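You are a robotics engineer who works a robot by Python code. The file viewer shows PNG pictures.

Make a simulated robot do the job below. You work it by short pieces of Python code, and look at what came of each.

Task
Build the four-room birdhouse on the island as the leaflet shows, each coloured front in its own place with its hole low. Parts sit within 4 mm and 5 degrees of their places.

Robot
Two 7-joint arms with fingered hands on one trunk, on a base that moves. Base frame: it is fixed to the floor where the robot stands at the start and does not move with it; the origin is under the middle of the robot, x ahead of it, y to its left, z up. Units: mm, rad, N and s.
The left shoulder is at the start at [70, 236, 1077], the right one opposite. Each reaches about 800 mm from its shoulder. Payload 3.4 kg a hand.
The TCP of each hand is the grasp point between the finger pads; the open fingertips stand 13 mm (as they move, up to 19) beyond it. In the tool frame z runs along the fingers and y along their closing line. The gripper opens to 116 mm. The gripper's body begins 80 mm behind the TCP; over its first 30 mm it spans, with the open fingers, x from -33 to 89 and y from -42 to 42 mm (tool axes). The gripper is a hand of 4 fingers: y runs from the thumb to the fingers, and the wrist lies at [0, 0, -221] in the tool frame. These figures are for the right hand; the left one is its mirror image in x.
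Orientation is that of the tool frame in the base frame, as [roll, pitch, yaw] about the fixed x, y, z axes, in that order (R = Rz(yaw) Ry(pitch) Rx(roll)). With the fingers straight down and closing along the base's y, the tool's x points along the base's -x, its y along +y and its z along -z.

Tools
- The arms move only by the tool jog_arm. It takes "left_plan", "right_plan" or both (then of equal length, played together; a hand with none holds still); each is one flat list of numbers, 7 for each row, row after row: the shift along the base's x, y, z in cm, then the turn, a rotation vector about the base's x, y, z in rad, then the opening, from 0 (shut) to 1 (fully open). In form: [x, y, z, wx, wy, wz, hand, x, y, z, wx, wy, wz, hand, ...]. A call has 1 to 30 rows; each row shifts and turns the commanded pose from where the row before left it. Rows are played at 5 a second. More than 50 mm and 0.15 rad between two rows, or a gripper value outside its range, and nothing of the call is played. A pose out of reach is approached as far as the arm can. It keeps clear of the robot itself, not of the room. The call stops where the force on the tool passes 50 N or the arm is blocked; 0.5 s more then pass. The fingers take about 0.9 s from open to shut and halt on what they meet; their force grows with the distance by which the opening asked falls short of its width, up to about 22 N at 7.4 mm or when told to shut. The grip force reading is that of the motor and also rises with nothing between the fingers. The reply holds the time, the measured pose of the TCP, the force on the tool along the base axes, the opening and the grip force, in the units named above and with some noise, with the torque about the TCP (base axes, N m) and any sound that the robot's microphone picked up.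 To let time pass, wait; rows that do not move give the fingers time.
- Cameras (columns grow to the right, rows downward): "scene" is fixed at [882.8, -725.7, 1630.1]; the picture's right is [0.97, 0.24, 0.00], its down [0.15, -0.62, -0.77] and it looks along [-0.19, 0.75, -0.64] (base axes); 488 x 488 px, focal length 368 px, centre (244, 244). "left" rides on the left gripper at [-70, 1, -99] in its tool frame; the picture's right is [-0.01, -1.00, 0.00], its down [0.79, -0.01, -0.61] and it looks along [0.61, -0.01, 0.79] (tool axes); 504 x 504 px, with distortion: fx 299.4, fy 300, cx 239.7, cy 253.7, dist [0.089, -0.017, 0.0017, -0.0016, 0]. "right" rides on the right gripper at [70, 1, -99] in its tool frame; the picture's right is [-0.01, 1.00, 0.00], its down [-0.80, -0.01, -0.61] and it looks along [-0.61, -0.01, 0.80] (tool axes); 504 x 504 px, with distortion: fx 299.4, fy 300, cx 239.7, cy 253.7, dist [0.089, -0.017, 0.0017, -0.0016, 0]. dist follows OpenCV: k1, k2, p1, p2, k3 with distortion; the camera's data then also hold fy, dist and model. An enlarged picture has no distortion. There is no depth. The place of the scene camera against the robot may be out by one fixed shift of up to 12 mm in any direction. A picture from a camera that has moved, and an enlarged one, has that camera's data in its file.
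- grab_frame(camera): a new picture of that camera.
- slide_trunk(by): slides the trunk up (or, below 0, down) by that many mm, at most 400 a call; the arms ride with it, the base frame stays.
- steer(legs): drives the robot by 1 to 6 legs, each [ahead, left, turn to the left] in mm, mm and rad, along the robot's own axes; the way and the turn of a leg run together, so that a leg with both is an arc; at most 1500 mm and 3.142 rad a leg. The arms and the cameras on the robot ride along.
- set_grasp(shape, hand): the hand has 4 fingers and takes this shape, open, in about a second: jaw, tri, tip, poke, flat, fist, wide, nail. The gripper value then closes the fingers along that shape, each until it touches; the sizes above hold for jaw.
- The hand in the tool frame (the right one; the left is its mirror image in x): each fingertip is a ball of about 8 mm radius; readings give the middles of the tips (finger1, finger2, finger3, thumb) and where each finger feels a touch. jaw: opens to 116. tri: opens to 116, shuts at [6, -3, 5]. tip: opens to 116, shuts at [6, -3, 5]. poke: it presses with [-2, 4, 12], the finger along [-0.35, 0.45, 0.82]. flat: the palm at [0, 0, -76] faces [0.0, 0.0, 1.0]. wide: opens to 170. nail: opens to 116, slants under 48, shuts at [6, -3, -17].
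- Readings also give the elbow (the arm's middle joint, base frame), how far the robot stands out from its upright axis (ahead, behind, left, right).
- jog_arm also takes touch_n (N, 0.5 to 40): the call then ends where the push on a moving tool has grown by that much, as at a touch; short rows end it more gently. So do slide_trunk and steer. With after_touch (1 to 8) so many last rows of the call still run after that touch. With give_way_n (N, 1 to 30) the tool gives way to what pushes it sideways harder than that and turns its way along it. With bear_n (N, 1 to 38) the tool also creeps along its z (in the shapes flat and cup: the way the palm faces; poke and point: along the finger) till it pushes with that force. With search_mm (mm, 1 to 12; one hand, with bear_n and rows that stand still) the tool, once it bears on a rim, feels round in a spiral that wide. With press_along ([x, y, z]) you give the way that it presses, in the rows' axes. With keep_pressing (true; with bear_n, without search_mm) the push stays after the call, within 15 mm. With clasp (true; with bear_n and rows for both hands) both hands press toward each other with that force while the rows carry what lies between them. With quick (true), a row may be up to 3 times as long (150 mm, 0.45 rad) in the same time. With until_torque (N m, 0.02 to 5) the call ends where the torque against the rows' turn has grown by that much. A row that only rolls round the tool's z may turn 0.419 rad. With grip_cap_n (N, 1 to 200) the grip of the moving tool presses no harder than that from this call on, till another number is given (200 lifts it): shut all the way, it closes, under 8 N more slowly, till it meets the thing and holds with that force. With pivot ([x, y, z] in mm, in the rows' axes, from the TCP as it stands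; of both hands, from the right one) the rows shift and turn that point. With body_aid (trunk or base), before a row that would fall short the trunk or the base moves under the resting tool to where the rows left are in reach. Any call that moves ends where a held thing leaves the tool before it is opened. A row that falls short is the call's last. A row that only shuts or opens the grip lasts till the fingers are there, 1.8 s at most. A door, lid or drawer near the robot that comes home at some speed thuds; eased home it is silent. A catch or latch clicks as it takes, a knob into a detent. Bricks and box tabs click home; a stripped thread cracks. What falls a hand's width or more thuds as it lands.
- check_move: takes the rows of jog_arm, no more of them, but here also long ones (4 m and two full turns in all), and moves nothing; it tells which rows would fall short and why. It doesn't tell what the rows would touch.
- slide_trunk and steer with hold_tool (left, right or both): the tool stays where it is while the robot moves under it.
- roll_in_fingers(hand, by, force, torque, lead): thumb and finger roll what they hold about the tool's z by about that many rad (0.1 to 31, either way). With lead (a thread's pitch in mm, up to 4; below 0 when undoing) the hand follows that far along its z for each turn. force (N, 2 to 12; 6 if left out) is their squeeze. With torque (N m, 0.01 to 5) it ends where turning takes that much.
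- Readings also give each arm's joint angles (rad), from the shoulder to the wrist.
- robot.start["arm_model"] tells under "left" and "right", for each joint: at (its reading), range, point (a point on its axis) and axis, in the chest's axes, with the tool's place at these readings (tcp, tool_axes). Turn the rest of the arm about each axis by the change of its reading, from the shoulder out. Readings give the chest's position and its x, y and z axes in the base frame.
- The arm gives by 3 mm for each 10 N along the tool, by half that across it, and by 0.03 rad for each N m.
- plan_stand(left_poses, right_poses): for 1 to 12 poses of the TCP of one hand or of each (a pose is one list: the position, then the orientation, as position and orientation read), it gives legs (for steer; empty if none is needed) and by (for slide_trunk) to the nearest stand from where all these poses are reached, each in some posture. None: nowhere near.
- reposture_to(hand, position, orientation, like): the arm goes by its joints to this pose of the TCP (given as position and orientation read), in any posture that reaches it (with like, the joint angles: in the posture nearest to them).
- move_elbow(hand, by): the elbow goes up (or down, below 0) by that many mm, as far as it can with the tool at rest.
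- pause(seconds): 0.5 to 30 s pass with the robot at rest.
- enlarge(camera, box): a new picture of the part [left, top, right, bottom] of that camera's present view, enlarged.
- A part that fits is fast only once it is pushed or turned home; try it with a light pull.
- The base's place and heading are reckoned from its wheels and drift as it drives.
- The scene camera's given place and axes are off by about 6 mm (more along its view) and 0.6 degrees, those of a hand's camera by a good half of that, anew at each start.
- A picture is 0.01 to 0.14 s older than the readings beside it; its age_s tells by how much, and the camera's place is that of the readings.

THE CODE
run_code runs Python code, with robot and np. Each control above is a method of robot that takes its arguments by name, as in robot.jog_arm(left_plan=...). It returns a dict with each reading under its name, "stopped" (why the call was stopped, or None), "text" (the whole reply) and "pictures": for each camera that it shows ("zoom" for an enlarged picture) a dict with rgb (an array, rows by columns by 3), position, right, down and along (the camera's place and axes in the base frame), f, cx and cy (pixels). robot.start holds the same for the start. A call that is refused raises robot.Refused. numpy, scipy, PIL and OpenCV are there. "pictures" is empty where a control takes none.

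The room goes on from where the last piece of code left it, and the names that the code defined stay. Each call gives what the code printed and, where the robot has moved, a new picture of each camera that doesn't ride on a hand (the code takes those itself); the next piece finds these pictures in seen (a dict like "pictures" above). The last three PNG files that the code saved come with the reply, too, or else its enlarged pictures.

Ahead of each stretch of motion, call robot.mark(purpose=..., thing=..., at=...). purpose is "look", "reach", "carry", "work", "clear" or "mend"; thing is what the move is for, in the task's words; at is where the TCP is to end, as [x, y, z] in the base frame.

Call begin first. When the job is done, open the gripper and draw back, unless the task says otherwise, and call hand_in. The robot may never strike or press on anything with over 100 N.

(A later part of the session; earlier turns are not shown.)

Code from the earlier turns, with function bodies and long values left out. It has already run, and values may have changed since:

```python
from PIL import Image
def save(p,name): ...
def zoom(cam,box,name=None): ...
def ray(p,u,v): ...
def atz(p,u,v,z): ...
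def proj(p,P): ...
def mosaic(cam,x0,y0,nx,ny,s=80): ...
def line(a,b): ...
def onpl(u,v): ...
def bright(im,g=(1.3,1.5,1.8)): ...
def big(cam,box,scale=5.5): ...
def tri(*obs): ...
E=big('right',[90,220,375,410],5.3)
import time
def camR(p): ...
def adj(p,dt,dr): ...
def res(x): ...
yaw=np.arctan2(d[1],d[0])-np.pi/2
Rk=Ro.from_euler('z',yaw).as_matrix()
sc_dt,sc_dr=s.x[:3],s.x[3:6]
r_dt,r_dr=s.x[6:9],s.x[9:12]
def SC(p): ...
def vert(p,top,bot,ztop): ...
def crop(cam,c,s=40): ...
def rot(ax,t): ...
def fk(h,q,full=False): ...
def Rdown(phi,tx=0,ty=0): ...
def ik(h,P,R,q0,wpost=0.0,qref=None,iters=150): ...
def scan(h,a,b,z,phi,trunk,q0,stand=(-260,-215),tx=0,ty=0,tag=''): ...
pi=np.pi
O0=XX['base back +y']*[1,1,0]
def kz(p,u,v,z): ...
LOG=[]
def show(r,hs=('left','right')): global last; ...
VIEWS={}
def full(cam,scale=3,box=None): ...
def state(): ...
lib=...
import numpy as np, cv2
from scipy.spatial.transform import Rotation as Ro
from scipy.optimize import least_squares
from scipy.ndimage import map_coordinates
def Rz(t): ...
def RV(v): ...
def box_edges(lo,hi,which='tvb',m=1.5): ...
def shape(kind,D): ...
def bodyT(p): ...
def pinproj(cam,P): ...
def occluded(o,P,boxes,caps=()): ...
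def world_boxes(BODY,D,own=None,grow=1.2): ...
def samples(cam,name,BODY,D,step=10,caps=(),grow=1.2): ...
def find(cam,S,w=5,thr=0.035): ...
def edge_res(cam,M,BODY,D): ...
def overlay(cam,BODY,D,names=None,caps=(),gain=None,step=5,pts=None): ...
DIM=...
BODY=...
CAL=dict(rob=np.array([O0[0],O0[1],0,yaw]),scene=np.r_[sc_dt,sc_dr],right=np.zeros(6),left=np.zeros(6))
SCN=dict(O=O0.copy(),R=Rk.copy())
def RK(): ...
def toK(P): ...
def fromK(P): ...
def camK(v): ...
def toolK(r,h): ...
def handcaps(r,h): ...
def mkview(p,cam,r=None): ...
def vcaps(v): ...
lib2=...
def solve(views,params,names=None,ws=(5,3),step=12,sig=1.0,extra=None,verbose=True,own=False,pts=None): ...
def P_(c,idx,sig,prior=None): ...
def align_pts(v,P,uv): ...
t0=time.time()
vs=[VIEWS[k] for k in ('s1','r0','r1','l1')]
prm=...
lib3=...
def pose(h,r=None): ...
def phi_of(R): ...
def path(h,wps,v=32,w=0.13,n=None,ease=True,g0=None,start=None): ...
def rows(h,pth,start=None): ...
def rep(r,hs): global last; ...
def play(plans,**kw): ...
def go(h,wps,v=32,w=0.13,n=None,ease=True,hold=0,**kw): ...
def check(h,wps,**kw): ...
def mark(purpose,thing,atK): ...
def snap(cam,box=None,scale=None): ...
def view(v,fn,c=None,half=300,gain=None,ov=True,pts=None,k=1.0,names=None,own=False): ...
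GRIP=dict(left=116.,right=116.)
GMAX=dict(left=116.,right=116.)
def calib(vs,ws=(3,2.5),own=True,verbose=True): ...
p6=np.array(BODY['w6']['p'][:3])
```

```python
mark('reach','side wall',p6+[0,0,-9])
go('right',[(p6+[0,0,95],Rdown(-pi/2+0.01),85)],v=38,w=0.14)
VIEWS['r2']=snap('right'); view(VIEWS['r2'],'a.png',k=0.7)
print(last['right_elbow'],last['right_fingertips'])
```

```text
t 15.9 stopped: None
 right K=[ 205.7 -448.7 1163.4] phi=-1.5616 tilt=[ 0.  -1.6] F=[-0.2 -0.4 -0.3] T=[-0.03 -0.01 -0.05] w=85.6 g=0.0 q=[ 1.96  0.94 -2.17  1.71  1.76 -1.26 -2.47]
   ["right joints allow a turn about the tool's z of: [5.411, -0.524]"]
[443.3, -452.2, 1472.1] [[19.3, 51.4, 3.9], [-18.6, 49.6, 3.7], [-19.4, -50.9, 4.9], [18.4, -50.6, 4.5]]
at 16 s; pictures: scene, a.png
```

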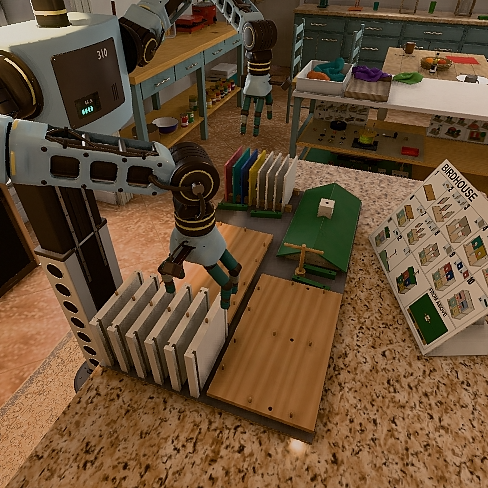

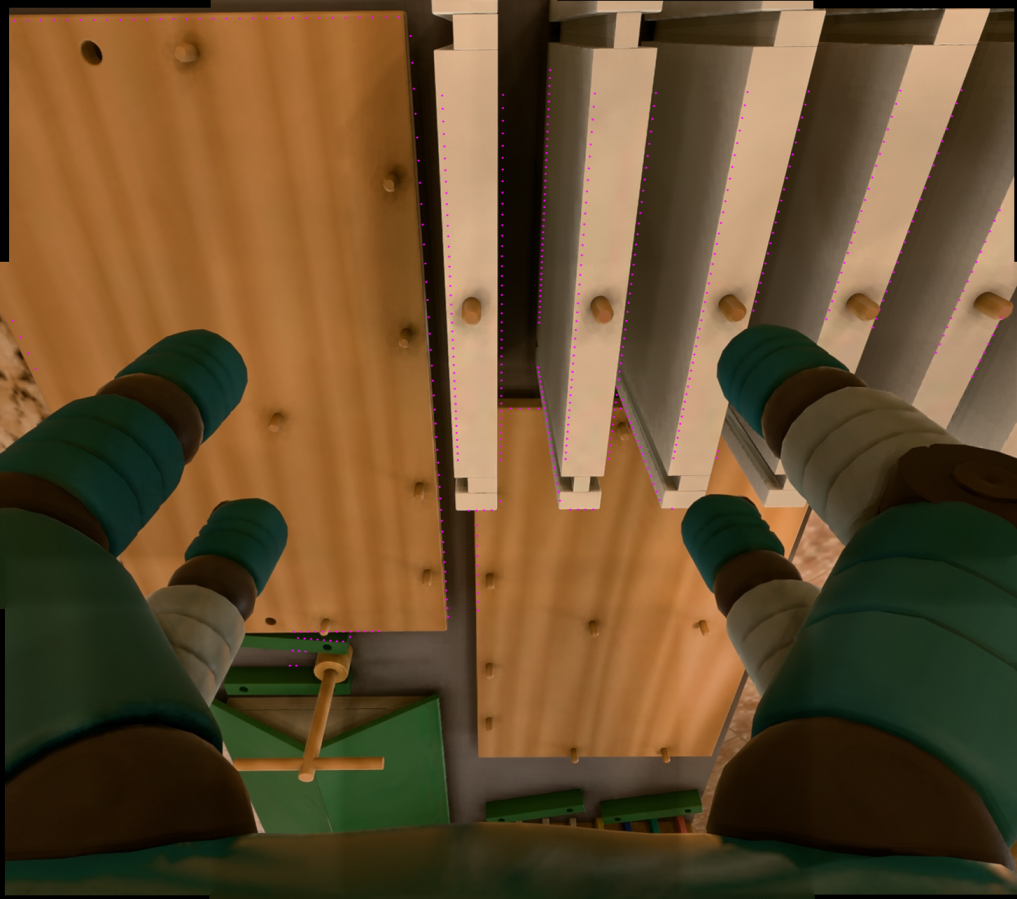

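```python
def lockview(v,ws=(10,5,3),names=None,verbose=True):
    solve([v],P_(v['n'],range(6),[3,3,3,.008,.008,.008],0),ws=ws,step=20,own=True,names=names,verbose=verbose)
    if verbose: print('  n',v['n']*[1,1,1,1e3,1e3,1e3])
lockview(VIEWS['r2'])
calib([VIEWS[k] for k in('r1','l1','r2')])
rep(last,['right'])
go('right',[(p6+[0,0,24],Rdown(-pi/2+0.01),26)],v=25)
print(last['right_fingertips'])
VIEWS['r3']=snap('right'); view(VIEWS['r3'],'a.png',k=0.6)
s=snap('scene',[150,230,270,370]); view(s,'b.png')
```

```text
right n 318 med 0.3 in1px 0.9
  n [ 1.3   0.11  2.52 -0.58  0.44  0.96]
  right n 278 med 0.3 in1px 0.9
  left n 479 med 0.22 in1px 0.95
  right n 285 med 0.25 in1px 0.88
rob [547.61 151.05   2.16] -0.1055 +- [0.85 0.69 1.67]
L [ 0.19  0.14 -0.2   6.39 -5.28 -3.76] R [-0.77  3.37  1.53  0.26  8.19  1.23]
  n right [-0.01  0.33 -0.41 -0.39  0.85 -0.11]
  n left [-0.   -0.02 -0.01  0.26 -0.34 -0.23]
  n right [-0.04 -0.29  0.43  0.33 -0.5   0.16]
t 15.9 stopped: None
 right K=[ 203.3 -448.8 1162.2] phi=-1.5635 tilt=[ 0.  -1.6] F=[-0.2 -0.4 -0.3] T=[-0.03 -0.01 -0.05] w=85.6 g=0.0 q=[ 1.96  0.94 -2.17  1.71  1.76 -1.26 -2.47]
   ["right joints allow a turn about the tool's z of: [5.411, -0.524]"]
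t 17.4 stopped: None
 right K=[ 208.7 -447.5 1089.1] phi=-1.5635 tilt=[1.  0.6] F=[0.1 1.2 0.7] T=[0.01 0.   0.01] w=24.8 g=0.1 q=[ 1.76  0.89 -2.15  1.62  1.68 -1.14 -2.47]
   ["right joints allow a turn about the tool's z of: [5.411, -0.524]"]
[[19.0, 13.8, 2.4], [-18.9, 14.1, 2.1], [-19.1, -15.2, 2.0], [18.9, -16.6, 3.2]]
at 17 s; pictures: scene, a.png, b.png
```

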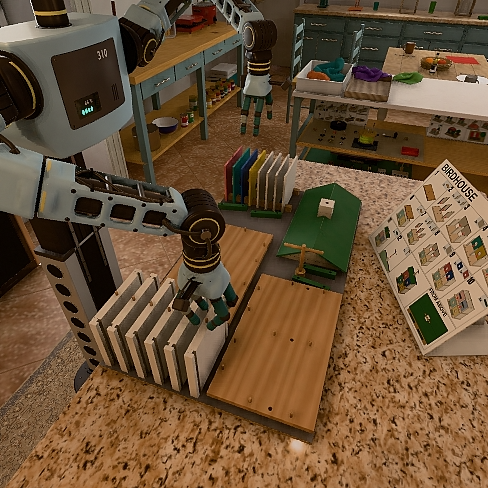

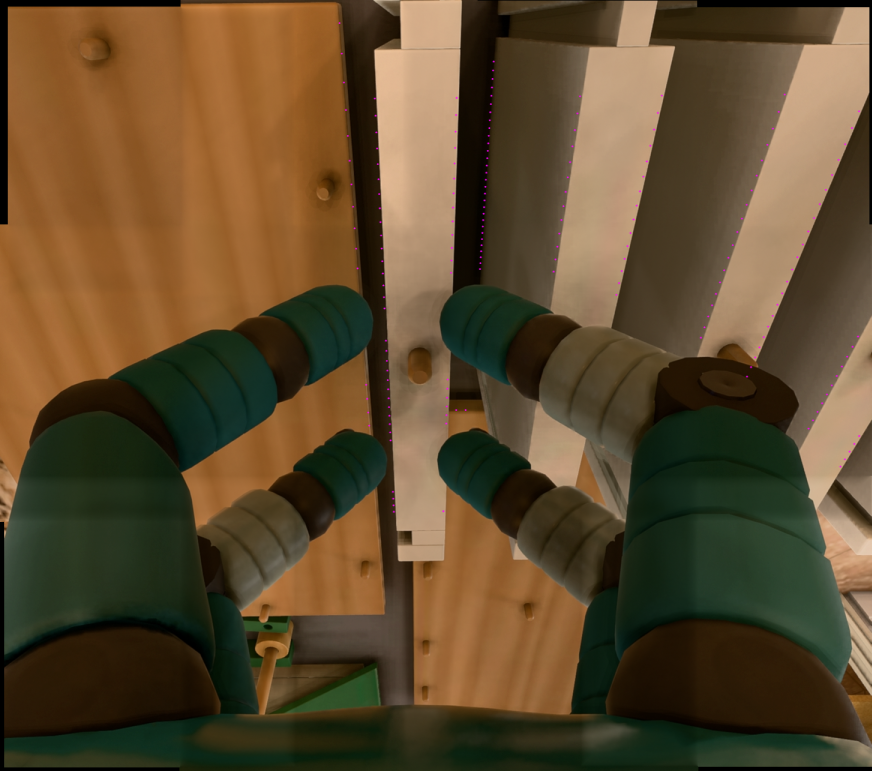

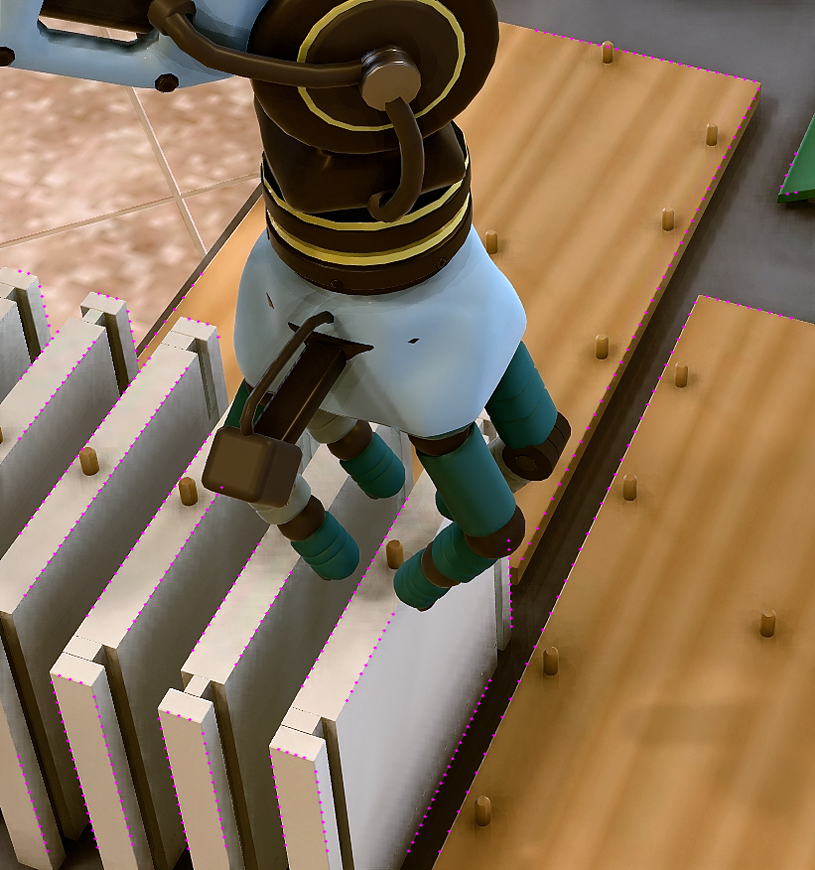

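```python
r=robot.pause(seconds=0.6); rep(r,['right']); print(r['right_fingertips']); print(r['text'])
```

```text
t 18.0 stopped: None
 right K=[ 208.7 -447.7 1089.1] phi=-1.5635 tilt=[1.  0.6] F=[-0.5  1.  -0.6] T=[-0.01 -0.01 -0.01] w=27.3 g=0.0 q=[ 1.77  0.89 -2.15  1.63  1.68 -1.14 -2.47]
   ['right_mean force=[-0.16, -0.16, 0.24]']
[[19.1, 21.4, 5.4], [-19.0, 20.9, 5.5], [-18.4, -20.9, 3.7], [18.9, -21.3, 4.7]]
clock: 18.0
left_position: [659.6, 288.1, 1220.9]
left_orientation: [3.142, -0.002, 3.045]
left_force: [0.1, 0.1, 0.0]
left_mean force: [-0.05, -0.24, 0.03]
left_wrist_torque: [0.01, 0.02, 0.01]
left_gripper_width: 116.0
left_grip_force: 0.0
left_shape: jaw
left_fingertips: [[-19.0, 65.4, 5.0], [18.9, 66.2, 5.7], [18.9, -66.8, 4.6], [-19.3, -66.4, 6.0]]
left_joint angles: [-0.33, 2.143, 0.218, 2.136, 1.969, -1.164, 2.213]
left_elbow: [431.5, 458.7, 1553.0]
right_position: [708.0, -316.1, 1091.3]
right_orientation: [3.141, 0.001, -1.669]
right_force: [-0.4, 1.0, -0.6]
right_mean force: [-0.16, -0.16, 0.24]
right_wrist_torque: [-0.01, -0.01, -0.01]
right_gripper_width: 27.3
right_grip_force: 0.0
right_shape: jaw
right_fingertips: [[19.1, 21.4, 5.4], [-19.0, 20.9, 5.5], [-18.4, -20.9, 3.7], [18.9, -21.3, 4.7]]
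right_joint angles: [1.766, 0.894, -2.152, 1.627, 1.679, -1.138, -2.466]
right_elbow: [457.5, -443.4, 1440.9]
trunk travel left (down, up): [-924.0, 16.0]
robot x, y, heading: [240.3, 12.3, -0.1]
stands out: [556.0, 263.0, 540.0, 509.0]
chest position: [244.0, 12.3, 1418.3]
chest axes: [[0.9954, -0.0959, -0.0025], [0.0959, 0.9954, -0.0001], [0.0025, -0.0001, 1.0]]
stops so far: 1
at 18 s; pictures: scene
```

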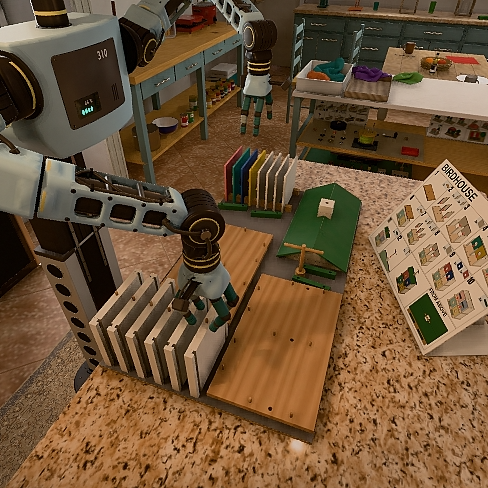

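```python
VIEWS['r3']=snap('right',[0,0,504,504]); lockview(VIEWS['r3'])
def toolplane(v,h,x0,yr=(-80,80),zr=(-90,25),s=6):
    cam=camK(v);R,t=toolK(v['r'],h)
    yy,zz=np.meshgrid(np.arange(yr[0],yr[1],1/s),np.arange(zr[0],zr[1],1/s))
    P=np.c_[np.full(yy.size,x0),yy.ravel(),zz.ravel()]@R.T+t
    uv=pinproj(cam,P)[0].astype(np.float32)-0.5
    im=cv2.remap(v['rgb'],uv[:,0].reshape(yy.shape),uv[:,1].reshape(yy.shape),cv2.INTER_LINEAR)
    im=np.clip(im*1.3,0,255).astype(np.uint8)
    for y in range(int(np.ceil(yr[0]/10))*10,yr[1],10):
        cv2.line(im,(int((y-yr[0])*s),0),(int((y-yr[0])*s),im.shape[0]),(255,255,0) if y==0 else (200,200,200),1); cv2.putText(im,str(y),(int((y-yr[0])*s)+2,im.shape[0]-4),0,.4,(255,255,255))
    for z in range(int(np.ceil(zr[0]/10))*10,zr[1],10):
        cv2.line(im,(0,int((z-zr[0])*s)),(im.shape[1],int((z-zr[0])*s)),(255,255,0) if z==0 else (200,200,200),1); cv2.putText(im,str(z),(2,int((z-zr[0])*s)-2),0,.4,(255,255,255))
    for tip in v['r'][h+'_fingertips']:
        if abs(tip[0]-x0)<12: cv2.circle(im,(int((tip[1]-yr[0])*s),int((tip[2]-zr[0])*s)),8*s,(255,0,255),1)
    return im
Image.fromarray(toolplane(VIEWS['r3'],'right',19)).save('a.png')
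s=snap('scene',[170,270,250,350],6); view(s,'b.png',ov=False,k=1.0)
```

```text
right n 189 med 0.27 in1px 0.99
  n [-0.46 -0.46  0.02  0.42 -1.05  2.5 ]
at 18 s; pictures: a.png, b.png
```

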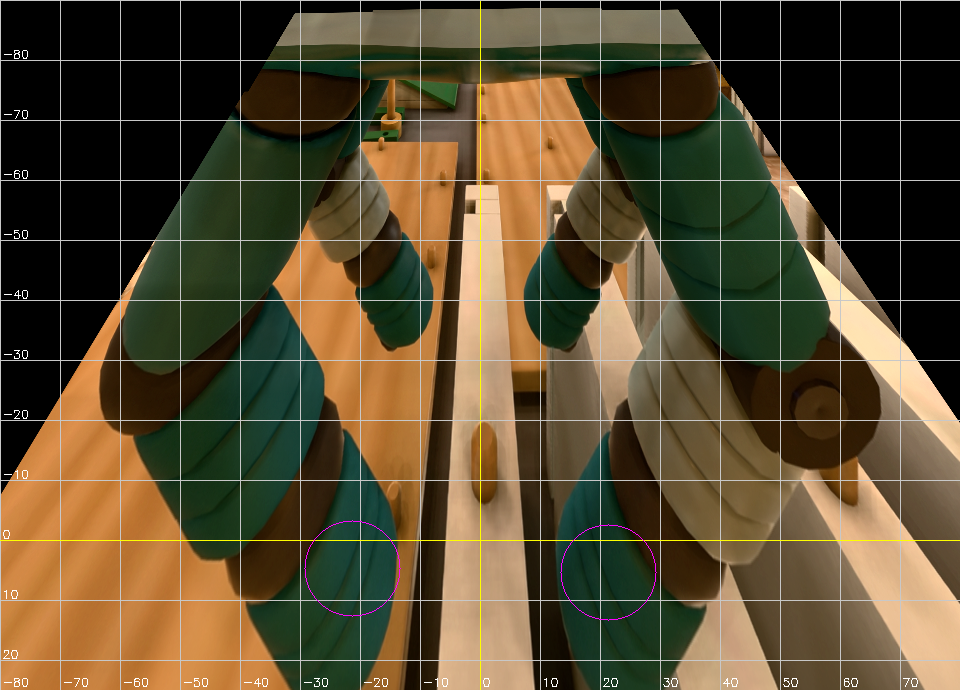

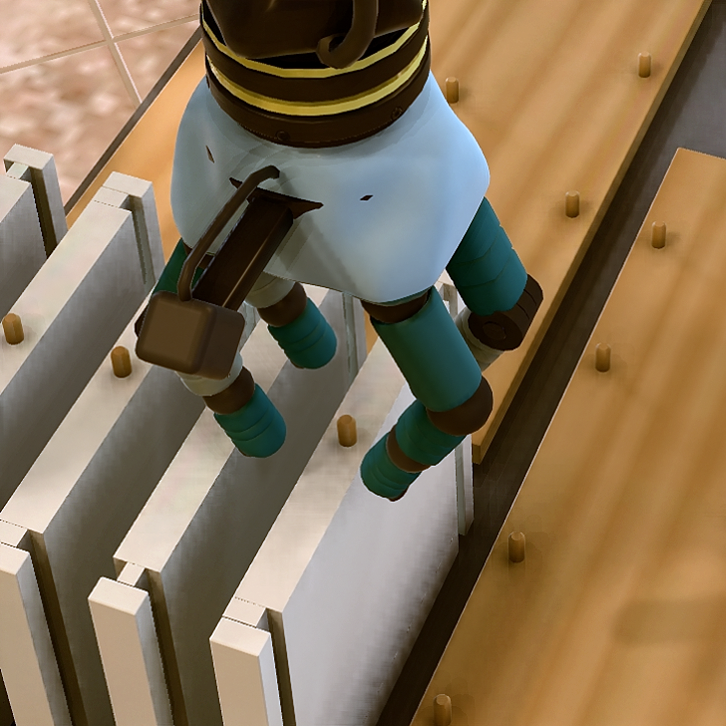

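```python
calib([VIEWS[k] for k in('r1','l1','r2','r3')])
def tipview(v,h,half=45,k=4,rad=8):
    cam=camK(v);R,t=toolK(v['r'],h);ims=[]
    for tip in v['r'][h+'_fingertips']:
        c=R@np.array(tip)+t;uv,z=pinproj(cam,c[None]);u,w=uv[0]
        if not(half<u<v['rgb'].shape[1]-half and half<w<v['rgb'].shape[0]-half): ims.append(np.zeros((2*half*k,2*half*k,3),np.uint8));continue
        x0,y0=int(u)-half,int(w)-half
        im=cv2.resize(np.clip(v['rgb'][y0:y0+2*half,x0:x0+2*half]*(1.7 if v['cam']=='scene' else 1.3),0,255).astype(np.uint8),None,fx=k,fy=k,interpolation=cv2.INTER_CUBIC)
        d=c-cam['t'];n=np.linalg.norm(d);d/=n;e1=np.cross(d,[1,0.1,0.2]);e1/=np.linalg.norm(e1);e2=np.cross(d,e1)
        an=np.linspace(0,2*pi,40);C=c-d*rad*rad/n+rad*np.sqrt(1-rad*rad/n/n)*(np.outer(np.cos(an),e1)+np.outer(np.sin(an),e2))
        for a,b in (pinproj(cam,C)[0]-[x0,y0])*k: cv2.circle(im,(int(a),int(b)),1,(255,0,255),-1)
        ims.append(im)
    return np.hstack(ims)
s['r']=VIEWS['r3']['r']
a=tipview(s,'right',45,3); b=tipview(VIEWS['s1'],'right',45,3); c=tipview(VIEWS['r3'],'right',135,1); d=tipview(VIEWS['r1'],'right',135,1)
Image.fromarray(np.vstack([a,b,c,d])).save('a.png')
```

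```text
right n 279 med 0.31 in1px 0.9
  left n 480 med 0.22 in1px 0.95
  right n 282 med 0.26 in1px 0.9
  right n 171 med 0.29 in1px 0.98
rob [547.15 150.86   2.33] -0.1043 +- [0.83 0.66 1.67]
L [ 0.22  0.72  0.04  6.37 -4.61 -4.67] R [-1.19  3.33  1.45  0.38  8.74  1.07]
  n right [ 0.    0.36 -0.46 -0.48  1.15 -0.62]
  n left [-0.   -0.02 -0.01  0.26 -0.31 -0.28]
  n right [ 0.12 -0.21  0.4   0.   -0.1  -0.28]
  n right [-0.22 -0.11  0.07  0.42 -0.7   0.93]
at 18 s; pictures: a.png
```

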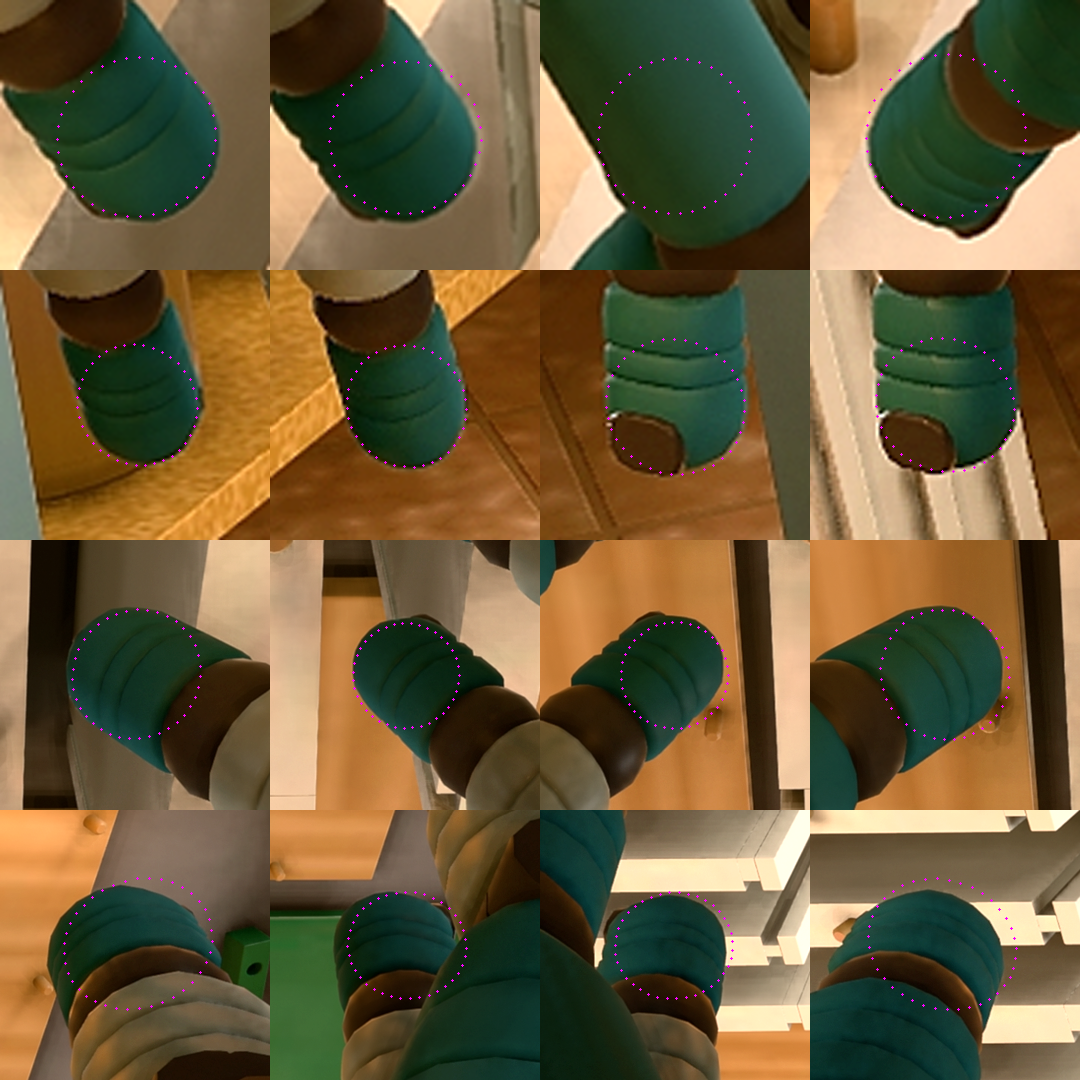

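```python
def line(h,P,R=None,n=3,g=None,hold=0,ease=False):
    p=path(h,[(P,R,None)],n=n,ease=ease)
    if g is not None: p=[(a,b,g) for a,b,_ in p]
    return p+[p[-1]]*hold
def grip(h,g,n=1,**kw):
    p,R=pose(h); r=play({h:[(p,R,g)]*n},**kw); print('   tips',r[h+'_fingertips']); return r
Rw=Rdown(BODY['w6']['p'][5]-pi)
tg=p6+[0.4,0,-0.3]
pth=[(tg+[0,0,dz],Rw,20.5) for dz in (21,18,14,9,5,2,0)]
r=play({'right':pth},touch_n=3)
print(r['right_fingertips'])
v=snap('right'); view(v,'a.png',k=0.6)
```

```text
t 19.8 stopped: None
 right K=[ 206.7 -449.  1066.7] phi=-1.5567 tilt=[-0.1  3.6] F=[ 0.2  0.1 -0.5] T=[-0.02 -0.03  0.02] w=19.8 g=0.2 q=[ 1.71  0.88 -2.15  1.6   1.66 -1.09 -2.47]
   ["right joints allow a turn about the tool's z of: [5.411, -0.524]"]
[[18.7, 18.2, 4.9], [-19.5, 17.5, 5.7], [-18.7, -18.0, 4.1], [17.9, -17.7, 4.7]]
at 20 s; pictures: scene, a.png
```

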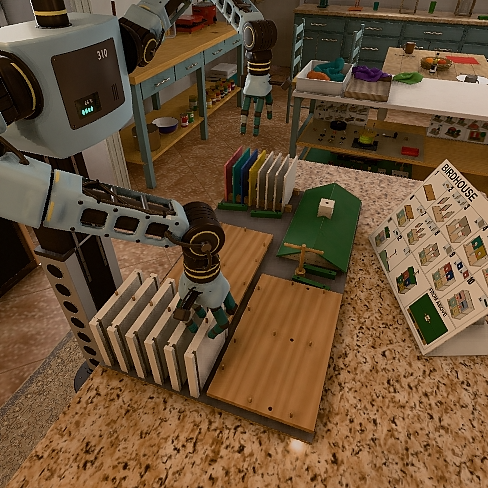

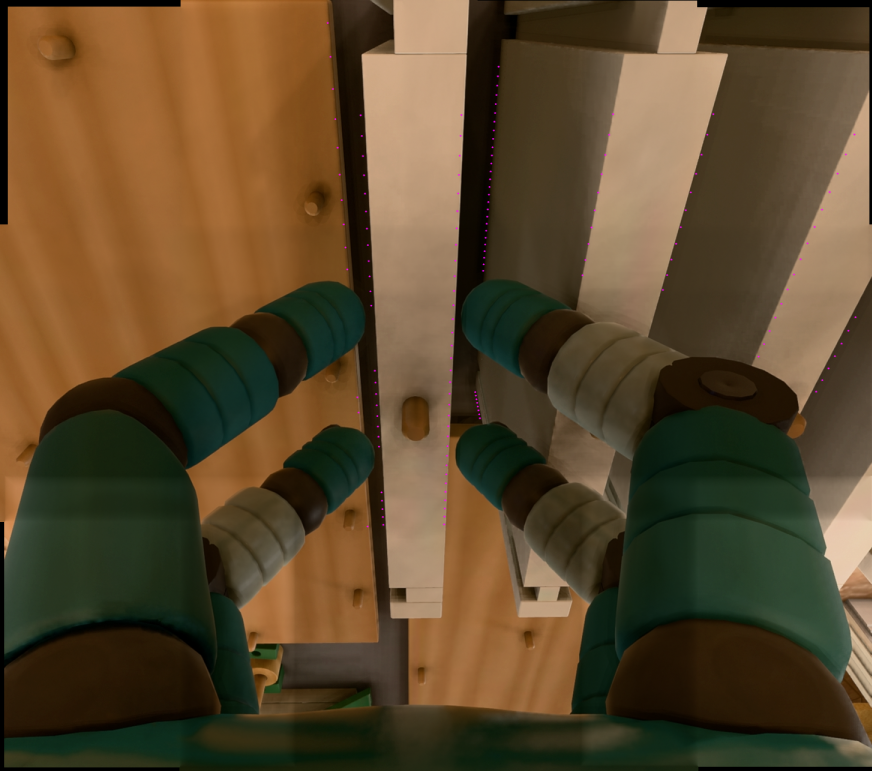

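```python
p,R=pose('right')
r=play({'right':[(p+[0,0,-1.5],R,0),(p+[0,0,-1.5],R,0),(p+[0,0,-1.5],R,0)]}); print(r['right_fingertips'])
def attach(name,h):
    R,t=bodyT(BODY[name]['p']);p,Rt=pose(h);HELD[h]=(name,Rt.T@R,Rt.T@(t-p))
def setbody(name,R,t):
    z=R[:,2];ax=np.cross([0,0,1],z);s=np.linalg.norm(ax);tv=ax/s*np.arcsin(s) if s>1e-9 else np.zeros(3)
    Ry=RV(tv).T@R;BODY[name]['p'][:]=list(t)+[tv[0],tv[1],np.arctan2(Ry[1,0],Ry[0,0])]
def follow(h):
    name,Rr,tr=HELD[h];p,Rt=pose(h);setbody(name,Rt@Rr,p+Rt@tr)
HELD={}
attach('w6','right'); print(HELD)
mark('carry','side wall',[85,-12,1085])
p,R=pose('right')
r=go('right',[(p+[3,0,48],)],v=14,hold=2); print(r['right_fingertips'])
follow('right')
v=snap('right'); s=snap('scene',[160,260,260,400]); view(v,'a.png',k=0.6); view(s,'b.png')
```

```text
t 20.9 stopped: None
 right K=[ 207.  -448.4 1064.6] phi=-1.5567 tilt=[-0.1  3.6] F=[-0.4 -0.1  0.8] T=[-0.    0.01 -0.01] w=11.8 g=22.1 q=[ 1.7   0.87 -2.15  1.6   1.66 -1.09 -2.48]
   ["right joints allow a turn about the tool's z of: [5.411, -0.524]", 'right_mean force=[-0.04, -0.02, 0.42]', 'right_touch=[[18.8, 9.0, 4.5], [-18.7, 8.2, 4.6], [-19.3, -8.4, 4.1], [19.4, -6.9, 3.3]]']
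[[19.6, 12.3, 3.6], [-18.7, 12.8, 4.1], [-18.8, -13.2, 4.0], [19.5, -11.6, 3.2]]
{'right': ('w6', array([[-1., -0., -0.],
       [-0.,  1.,  0.],
       [-0.,  0., -1.]]), array([ 0.06, -0.79, -1.41]))}
t 22.7 stopped: None
 right K=[ 208.9 -449.7 1112.8] phi=-1.5567 tilt=[-0.1  3.6] F=[-0.4 -0.6 -1. ] T=[-0.01 -0.02  0.05] w=11.9 g=22.0 q=[ 1.79  0.92 -2.11  1.64  1.68 -1.2  -2.48]
   ["right joints allow a turn about the tool's z of: [5.585, -0.524]", 'right_mean force=[0.28, -0.06, -1.0]', 'right_touch=[[19.0, 9.4, 3.5], [-19.1, 7.7, 3.0], [-19.3, -7.8, 3.6], [19.5, -6.7, 4.0]]']
[[19.6, 12.3, 3.6], [-18.7, 12.8, 4.1], [-18.8, -13.2, 4.0], [19.5, -11.6, 3.2]]
at 23 s; pictures: scene, a.png, b.png
```

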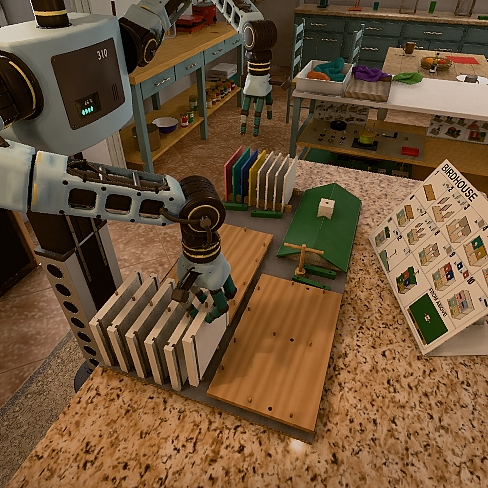

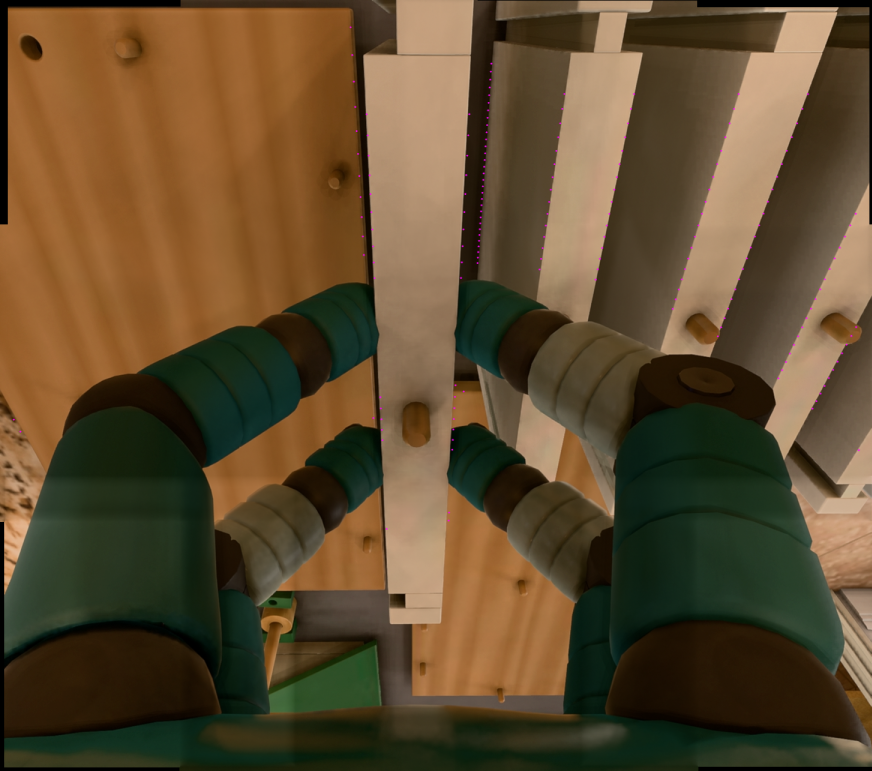

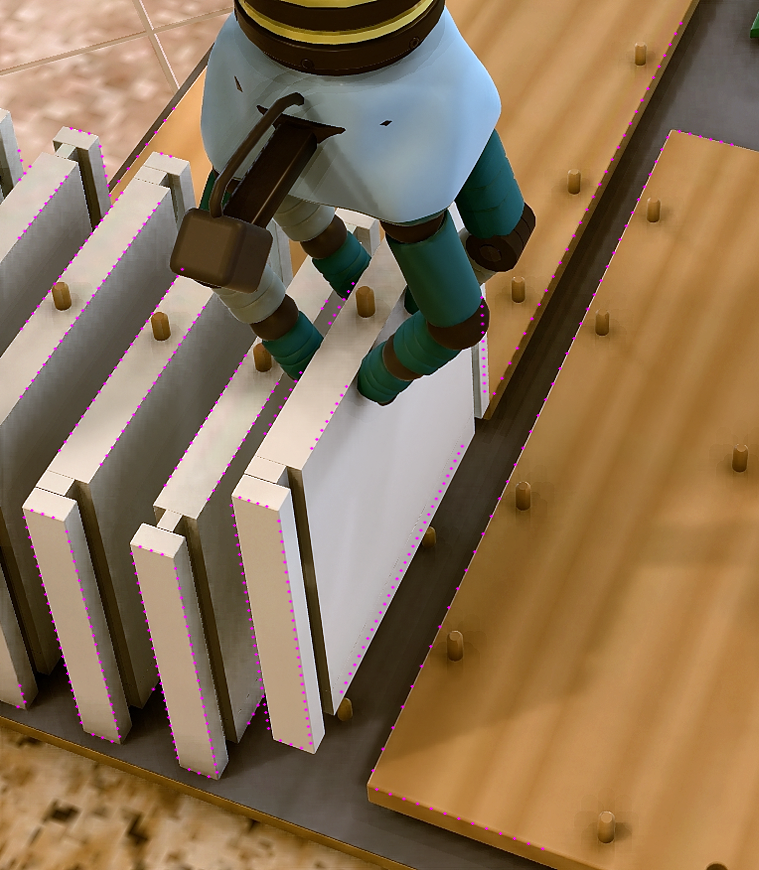

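```python
def fitheld(h,vs,ws=(5,3,2),verbose=True,tilt=0.03):
    name=HELD[h][0]
    st=[k for k in BODY if k!=name and not BODY[k].get('nofit')]
    for v in vs:
        if v['cam']!='scene': solve([v],P_(v['n'],range(6),[.8,.8,.8,.002,.002,.002],0),names=st,ws=(5,3),step=16,verbose=verbose)
    b=BODY[name]['p'];p0=np.array(b)
    cov=solve(vs,P_(b,range(6),[2,2,1.5,tilt,tilt,.02]),names=[name],ws=ws,step=7,verbose=verbose)
    for v in vs: v['body'][name]['p'][:]=b
    attach(name,h)
    sc=np.array([1,1,1,1e3,1e3,1e3]);print(name,'pose',np.array(b)*sc,'change',(np.array(b)-p0)*sc,'+-',cov*sc)
fitheld('right',[v,s]); print(HELD['right'][2],Ro.from_matrix(HELD['right'][1]@np.diag([-1,1,-1])).as_rotvec()*1000, v['n'])
def ortho(v,c,half=10,s=8,gain=None):
    cam=camK(v);g=np.arange(-half,half,1/s)+.5/s;bb,aa=np.meshgrid(g,g)
    P=np.c_[c[0]-aa.ravel(),c[1]-bb.ravel(),np.full(aa.size,c[2])]   # a up, b to the left
    uv=pinproj(cam,P)[0].astype(np.float32)-.5
    im=cv2.remap(v['rgb'],uv[:,0].reshape(aa.shape),uv[:,1].reshape(aa.shape),cv2.INTER_CUBIC)
    return np.clip(im*np.array(gain or ((1.3,1.5,1.8) if v['cam']=='scene' else 1.1)),0,255).astype(np.uint8)
DW=[(45,-12),(125,-12),(45,-175),(125,-175),(45,-338),(125,-338),(200,-58),(200,-128),(200,-222),(200,-292)]
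out=[]
for k in ('s1','r0','r1','r2'):
    row=[]
    for a,b in DW:
        im=ortho(VIEWS[k],(a,b,945.7+12),8,8); im=cv2.normalize(im,None,0,255,cv2.NORM_MINMAX); cv2.circle(im,(64,64),16,(255,0,255),1); row.append(im)
    out.append(np.hstack(row))
Image.fromarray(np.vstack(out)).save('a.png')
```

```text
right n 137 med 0.2 in1px 0.95
  right n 33 med 0.28 in1px 1.0
  scene n 159 med 0.11 in1px 0.97
w6 pose [ 210.5  -449.85 1113.91   -2.74   -7.7  1577.37] change [ 0.79 -0.05 -0.26 -2.74 -7.7  -3.73] +- [0.05 0.21 0.27 2.31 1.02 1.15]
[ 0.12 -1.58 -1.15] [11.27  2.81  7.55] [-0.44  0.45 -0.57 -0.    0.    0.  ]
at 23 s; pictures: a.png
```

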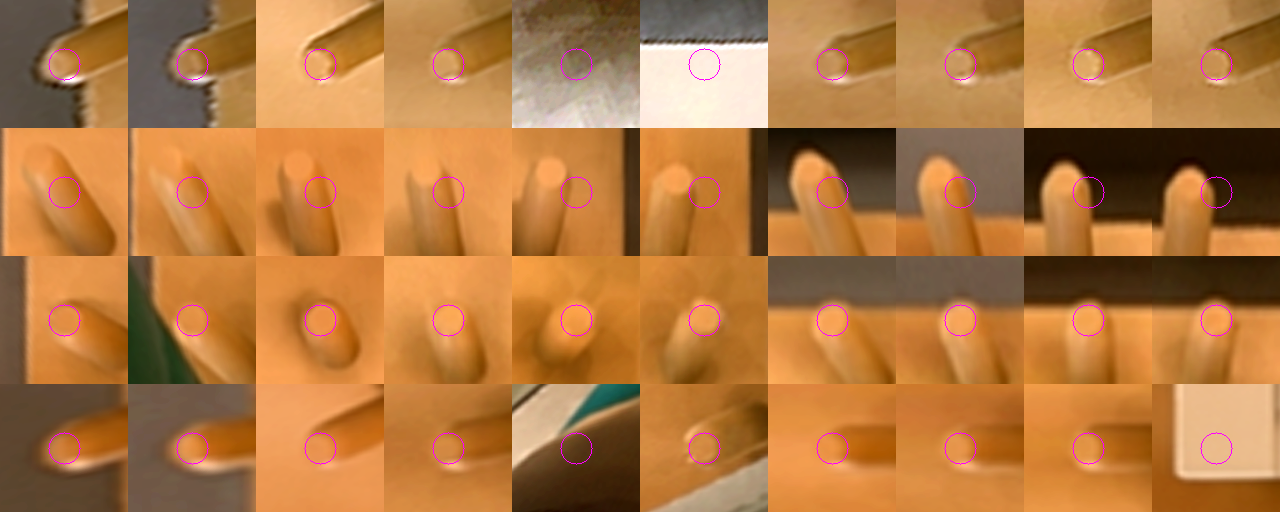

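```python
def tool_for(h,t,yawb,tilt=(0,0)):
    name,Rr,tr=HELD[h];Rb=RV([tilt[0],tilt[1],0])@Rz(yawb);Rt=Rb@Rr.T;return np.array(t,float)-Rt@tr,Rt
ZB=945.7; WH=DIM['wH']
P,Rt=tool_for('right',[85,-12,ZB+WH+20],0)
p,R=pose('right')
wps=[([p[0],-285,p[2]+12],R,None,60),(P+[0,0,14],Rt,None,10),(P,Rt)]
print(P,phi_of(Rt))
check('right',wps+[(P-[0,0,22],Rt)])
```

```text
[  85.11  -10.41 1103.64] -3.1340537320137614
6 every row is in reach
right fingertips at the last pose, as now bent (base frame): [[614.0, 146.0, 1080.0], [652.0, 143.0, 1080.0], [649.0, 117.0, 1079.0], [612.0, 122.0, 1079.0]]
at 23 s; pictures: scene
```

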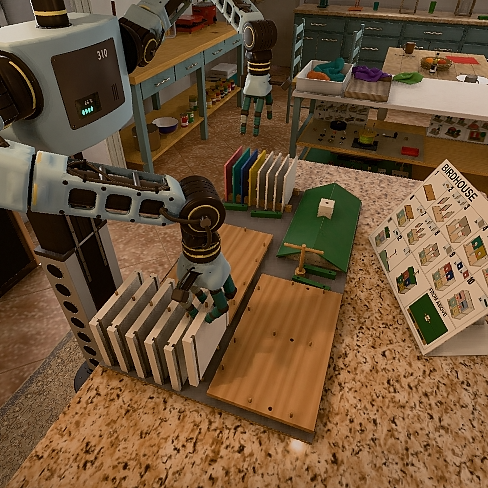

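```python
mark('carry','side wall',P-[0,0,20])
go('right',wps,v=30,w=0.12,hold=1); follow('right')
v=snap('right'); s=snap('scene',[185,150,285,260]); vl=snap('left')
fitheld('right',[v,s,vl]); print(v['n'],vl['n'])
view(v,'a.png',k=0.55); view(s,'b.png'); view(vl,'c.png',k=0.55)
```

```text
t 28.3 stopped: None
 right K=[  85.8  -11.4 1103.3] phi=-3.1309 tilt=[13.6 -4.9] F=[-1.2 -0.5 -2.5] T=[0.01 0.01 0.04] w=11.9 g=21.7 q=[ 1.69 -0.3  -1.98  1.27  1.83 -1.18 -0.08]
   ["right joints allow a turn about the tool's z of: [2.967, -2.793]", 'right_touch=[[19.1, 9.2, 4.4], [-18.5, 7.4, 3.9], [-19.6, -8.1, 4.0], [18.5, -7.0, 4.1]]']
  right n 206 med 0.42 in1px 0.77
  left n 666 med 0.22 in1px 0.92
  right n 31 med 0.48 in1px 0.97
  scene n 123 med 0.5 in1px 0.95
  left n 133 med 0.34 in1px 0.97
w6 pose [  87.31  -12.36 1104.81   14.09    0.64    0.53] change [ 1.62  0.62  0.41 11.73  2.77 -2.68] +- [0.13 0.06 0.16 0.93 1.41 1.38]
[-0.31  0.23 -0.64 -0.    0.    0.  ] [-0.56 -0.13 -1.36  0.   -0.   -0.  ]
at 28 s; pictures: scene, a.png, b.png, c.png
```

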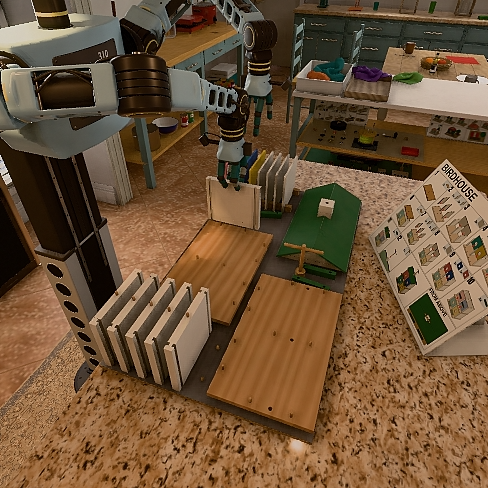

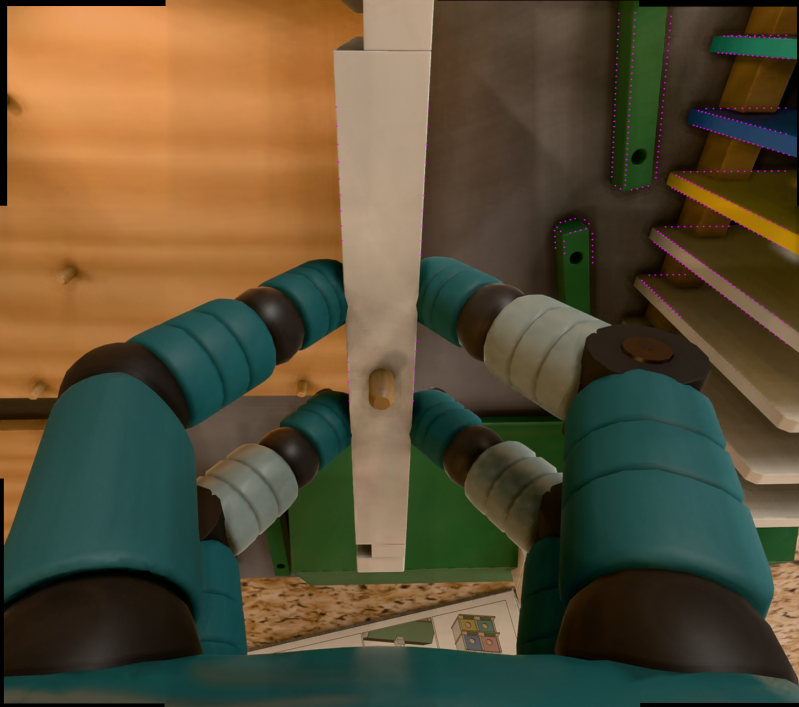

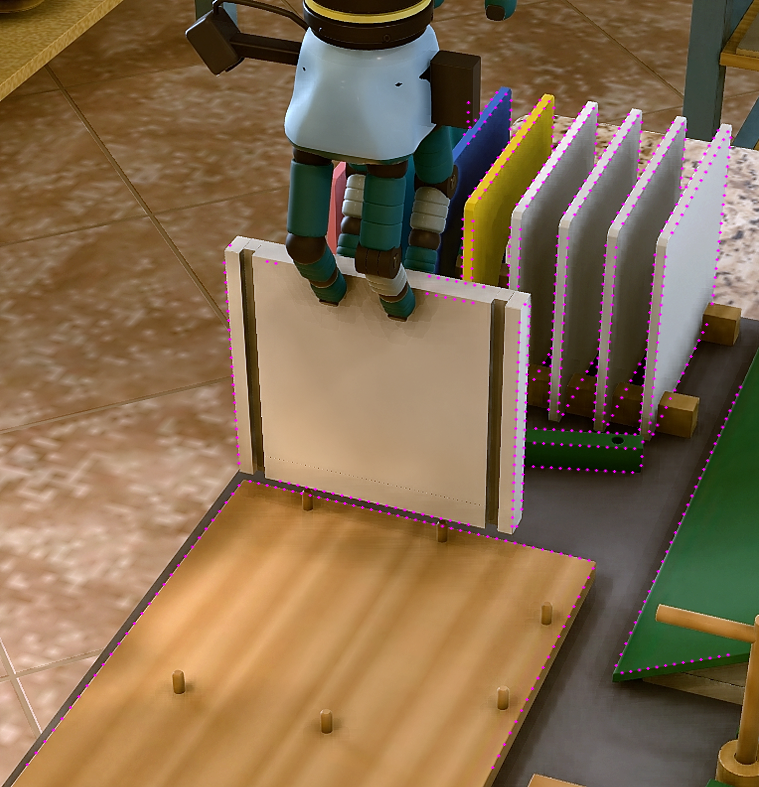

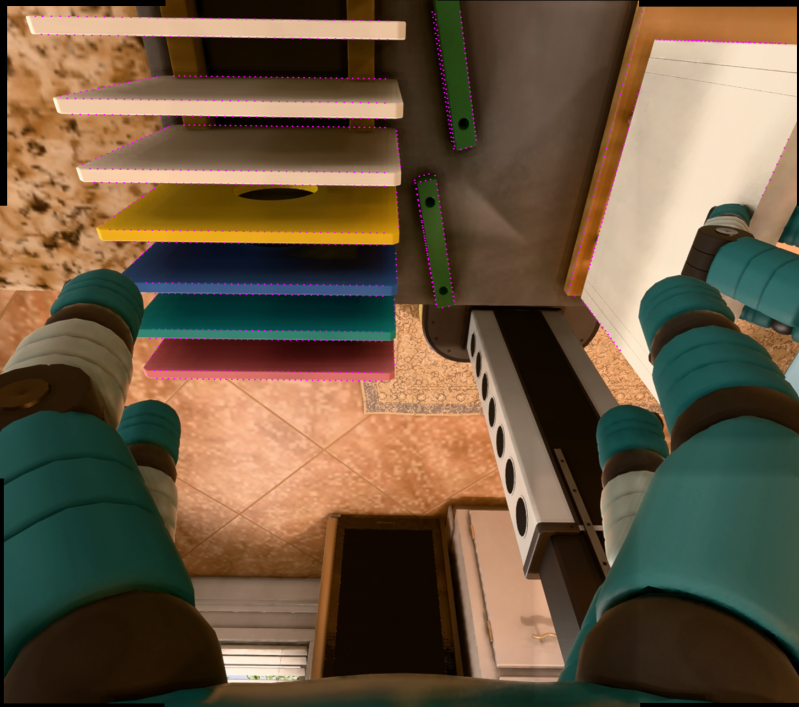

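```python
def edgerep(vs,name,w=3):
    for v in vs:
        cam=camK(v);S=samples(cam,name,BODY,DIM,7,vcaps(v));M=find(cam,S,w);r=edge_res(cam,M,BODY,DIM)
        print(v['cam'],{int(e):(int((M['ei']==e).sum()),round(float(np.median(r[M['ei']==e]*M['z'][M['ei']==e]/cam['f'])),2)) for e in np.unique(M['ei'])})
edgerep([v,s,vl],'w6')
P,Rt=tool_for('right',[85,-12,ZB+WH+15],0)
play({'right':line('right',P,Rt,n=3,hold=1)}); follow('right')
v=snap('right'); s=snap('scene',[185,150,285,260]); vl=snap('left')
fitheld('right',[v,s,vl]); edgerep([v,s,vl],'w6')
def bottom(name,H): R,t=bodyT(BODY[name]['p']); return t-R[:,2]*H
print('bottom',bottom('w6',WH))
view(s,'b.png',c=[85,-12,965],half=(180,90),k=2.5)
```

```text
right {0: (14, -0.08), 2: (17, 0.03)}
scene {0: (12, 1.47), 1: (28, -0.13), 2: (9, 1.38), 4: (2, 0.41), 6: (1, 0.4), 7: (2, -0.13), 8: (30, -0.33), 10: (30, -0.31), 11: (30, -0.29)}
left {2: (8, 0.05), 3: (40, -0.08), 7: (5, 0.02), 9: (19, -0.18), 10: (27, -0.18), 11: (34, 0.03)}
t 29.2 stopped: None
 right K=[  84.5   -9.7 1098.2] phi=-3.1309 tilt=[-1.5 -5. ] F=[-0.3 -0.  -0.9] T=[-0.02  0.01  0.02] w=11.9 g=21.8 q=[ 1.68 -0.31 -1.99  1.25  1.82 -1.18 -0.08]
   ["right joints allow a turn about the tool's z of: [2.618, -2.793]", 'right_touch=[[18.5, 9.1, 4.4], [-19.0, 7.5, 4.5], [-18.9, -7.1, 4.3], [19.4, -6.8, 3.8]]']
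  right n 198 med 0.42 in1px 0.78
  left n 666 med 0.2 in1px 0.92
  right n 11 med 1.3 in1px 0.36
  scene n 146 med 0.42 in1px 0.8
  left n 141 med 0.24 in1px 0.89
w6 pose [  84.89  -11.28 1100.09   -3.31   -0.5    -3.46] change [-1.14 -0.62  0.36 -2.22 -0.98 -3.91] +- [0.11 0.1  0.17 1.14 1.33 1.8 ]
right {0: (6, -0.2), 2: (12, -0.22)}
scene {0: (13, 1.11), 1: (28, -0.35), 2: (10, 1.04), 4: (2, 0.35), 6: (1, 0.57), 7: (2, -0.13), 8: (30, 0.01), 10: (30, -0.23), 11: (30, -0.18)}
left {2: (10, 0.02), 3: (40, 0.04), 7: (5, 0.11), 9: (21, 0.04), 10: (29, -0.28), 11: (36, 0.11)}
bottom [ 84.96 -11.74 961.02]
b.png offset 193 406 k 2.5
at 29 s; pictures: scene, b.png
```

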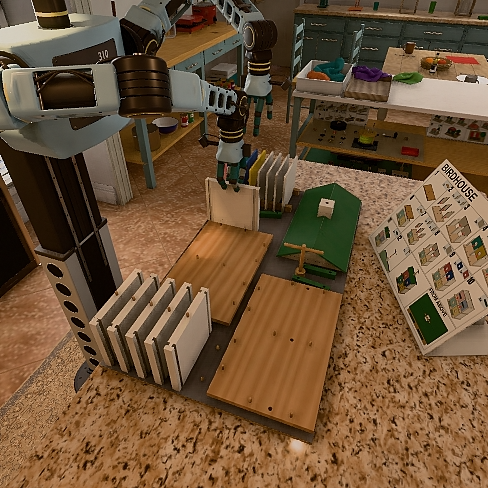

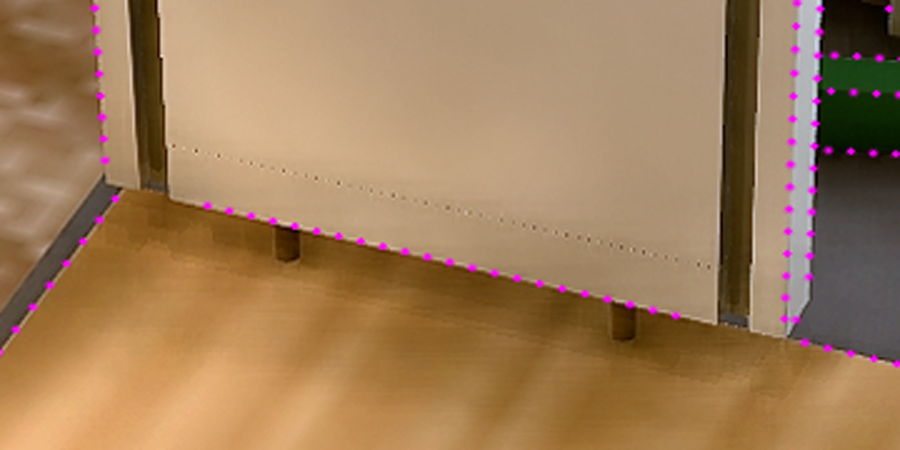

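```python
mark('work','side wall',P-[0,0,15])
p,R=pose('right')
r=play({'right':[(p+[0,-0.2,-d],R,0) for d in (2.5,5,8,11,13.5,15.5,17,18.5)]},touch_n=5); follow('right'); print(bottom('w6',WH))
s=snap('scene',[185,150,285,260]); vl=snap('left')
view(s,'b.png',c=[85,-12,1000],half=(180,170),k=2)
```

```text
t 31.4 stopped: stopped in row 8 (right hand): the force on the tool changed by as much as was asked; the commanded pose now lies on the row's line, as far along as the tool got
 right K=[  84.2  -10.9 1085.2] phi=-3.1309 tilt=[-3.5 -5. ] F=[ 0.  -1.4  0. ] T=[-0.    0.02  0.01] w=11.9 g=22.2 q=[ 1.6  -0.3  -1.96  1.24  1.73 -1.21 -0.07]
   ["right joints allow a turn about the tool's z of: [3.142, -2.793]", 'right_touch=[[19.1, 7.7, 3.9], [-19.1, 8.0, 4.9], [-18.8, -8.4, 3.8], [19.1, -7.9, 4.1]]']
[ 84.69 -13.25 948.02]
b.png offset 193 273 k 2
at 31 s; pictures: scene, b.png
```

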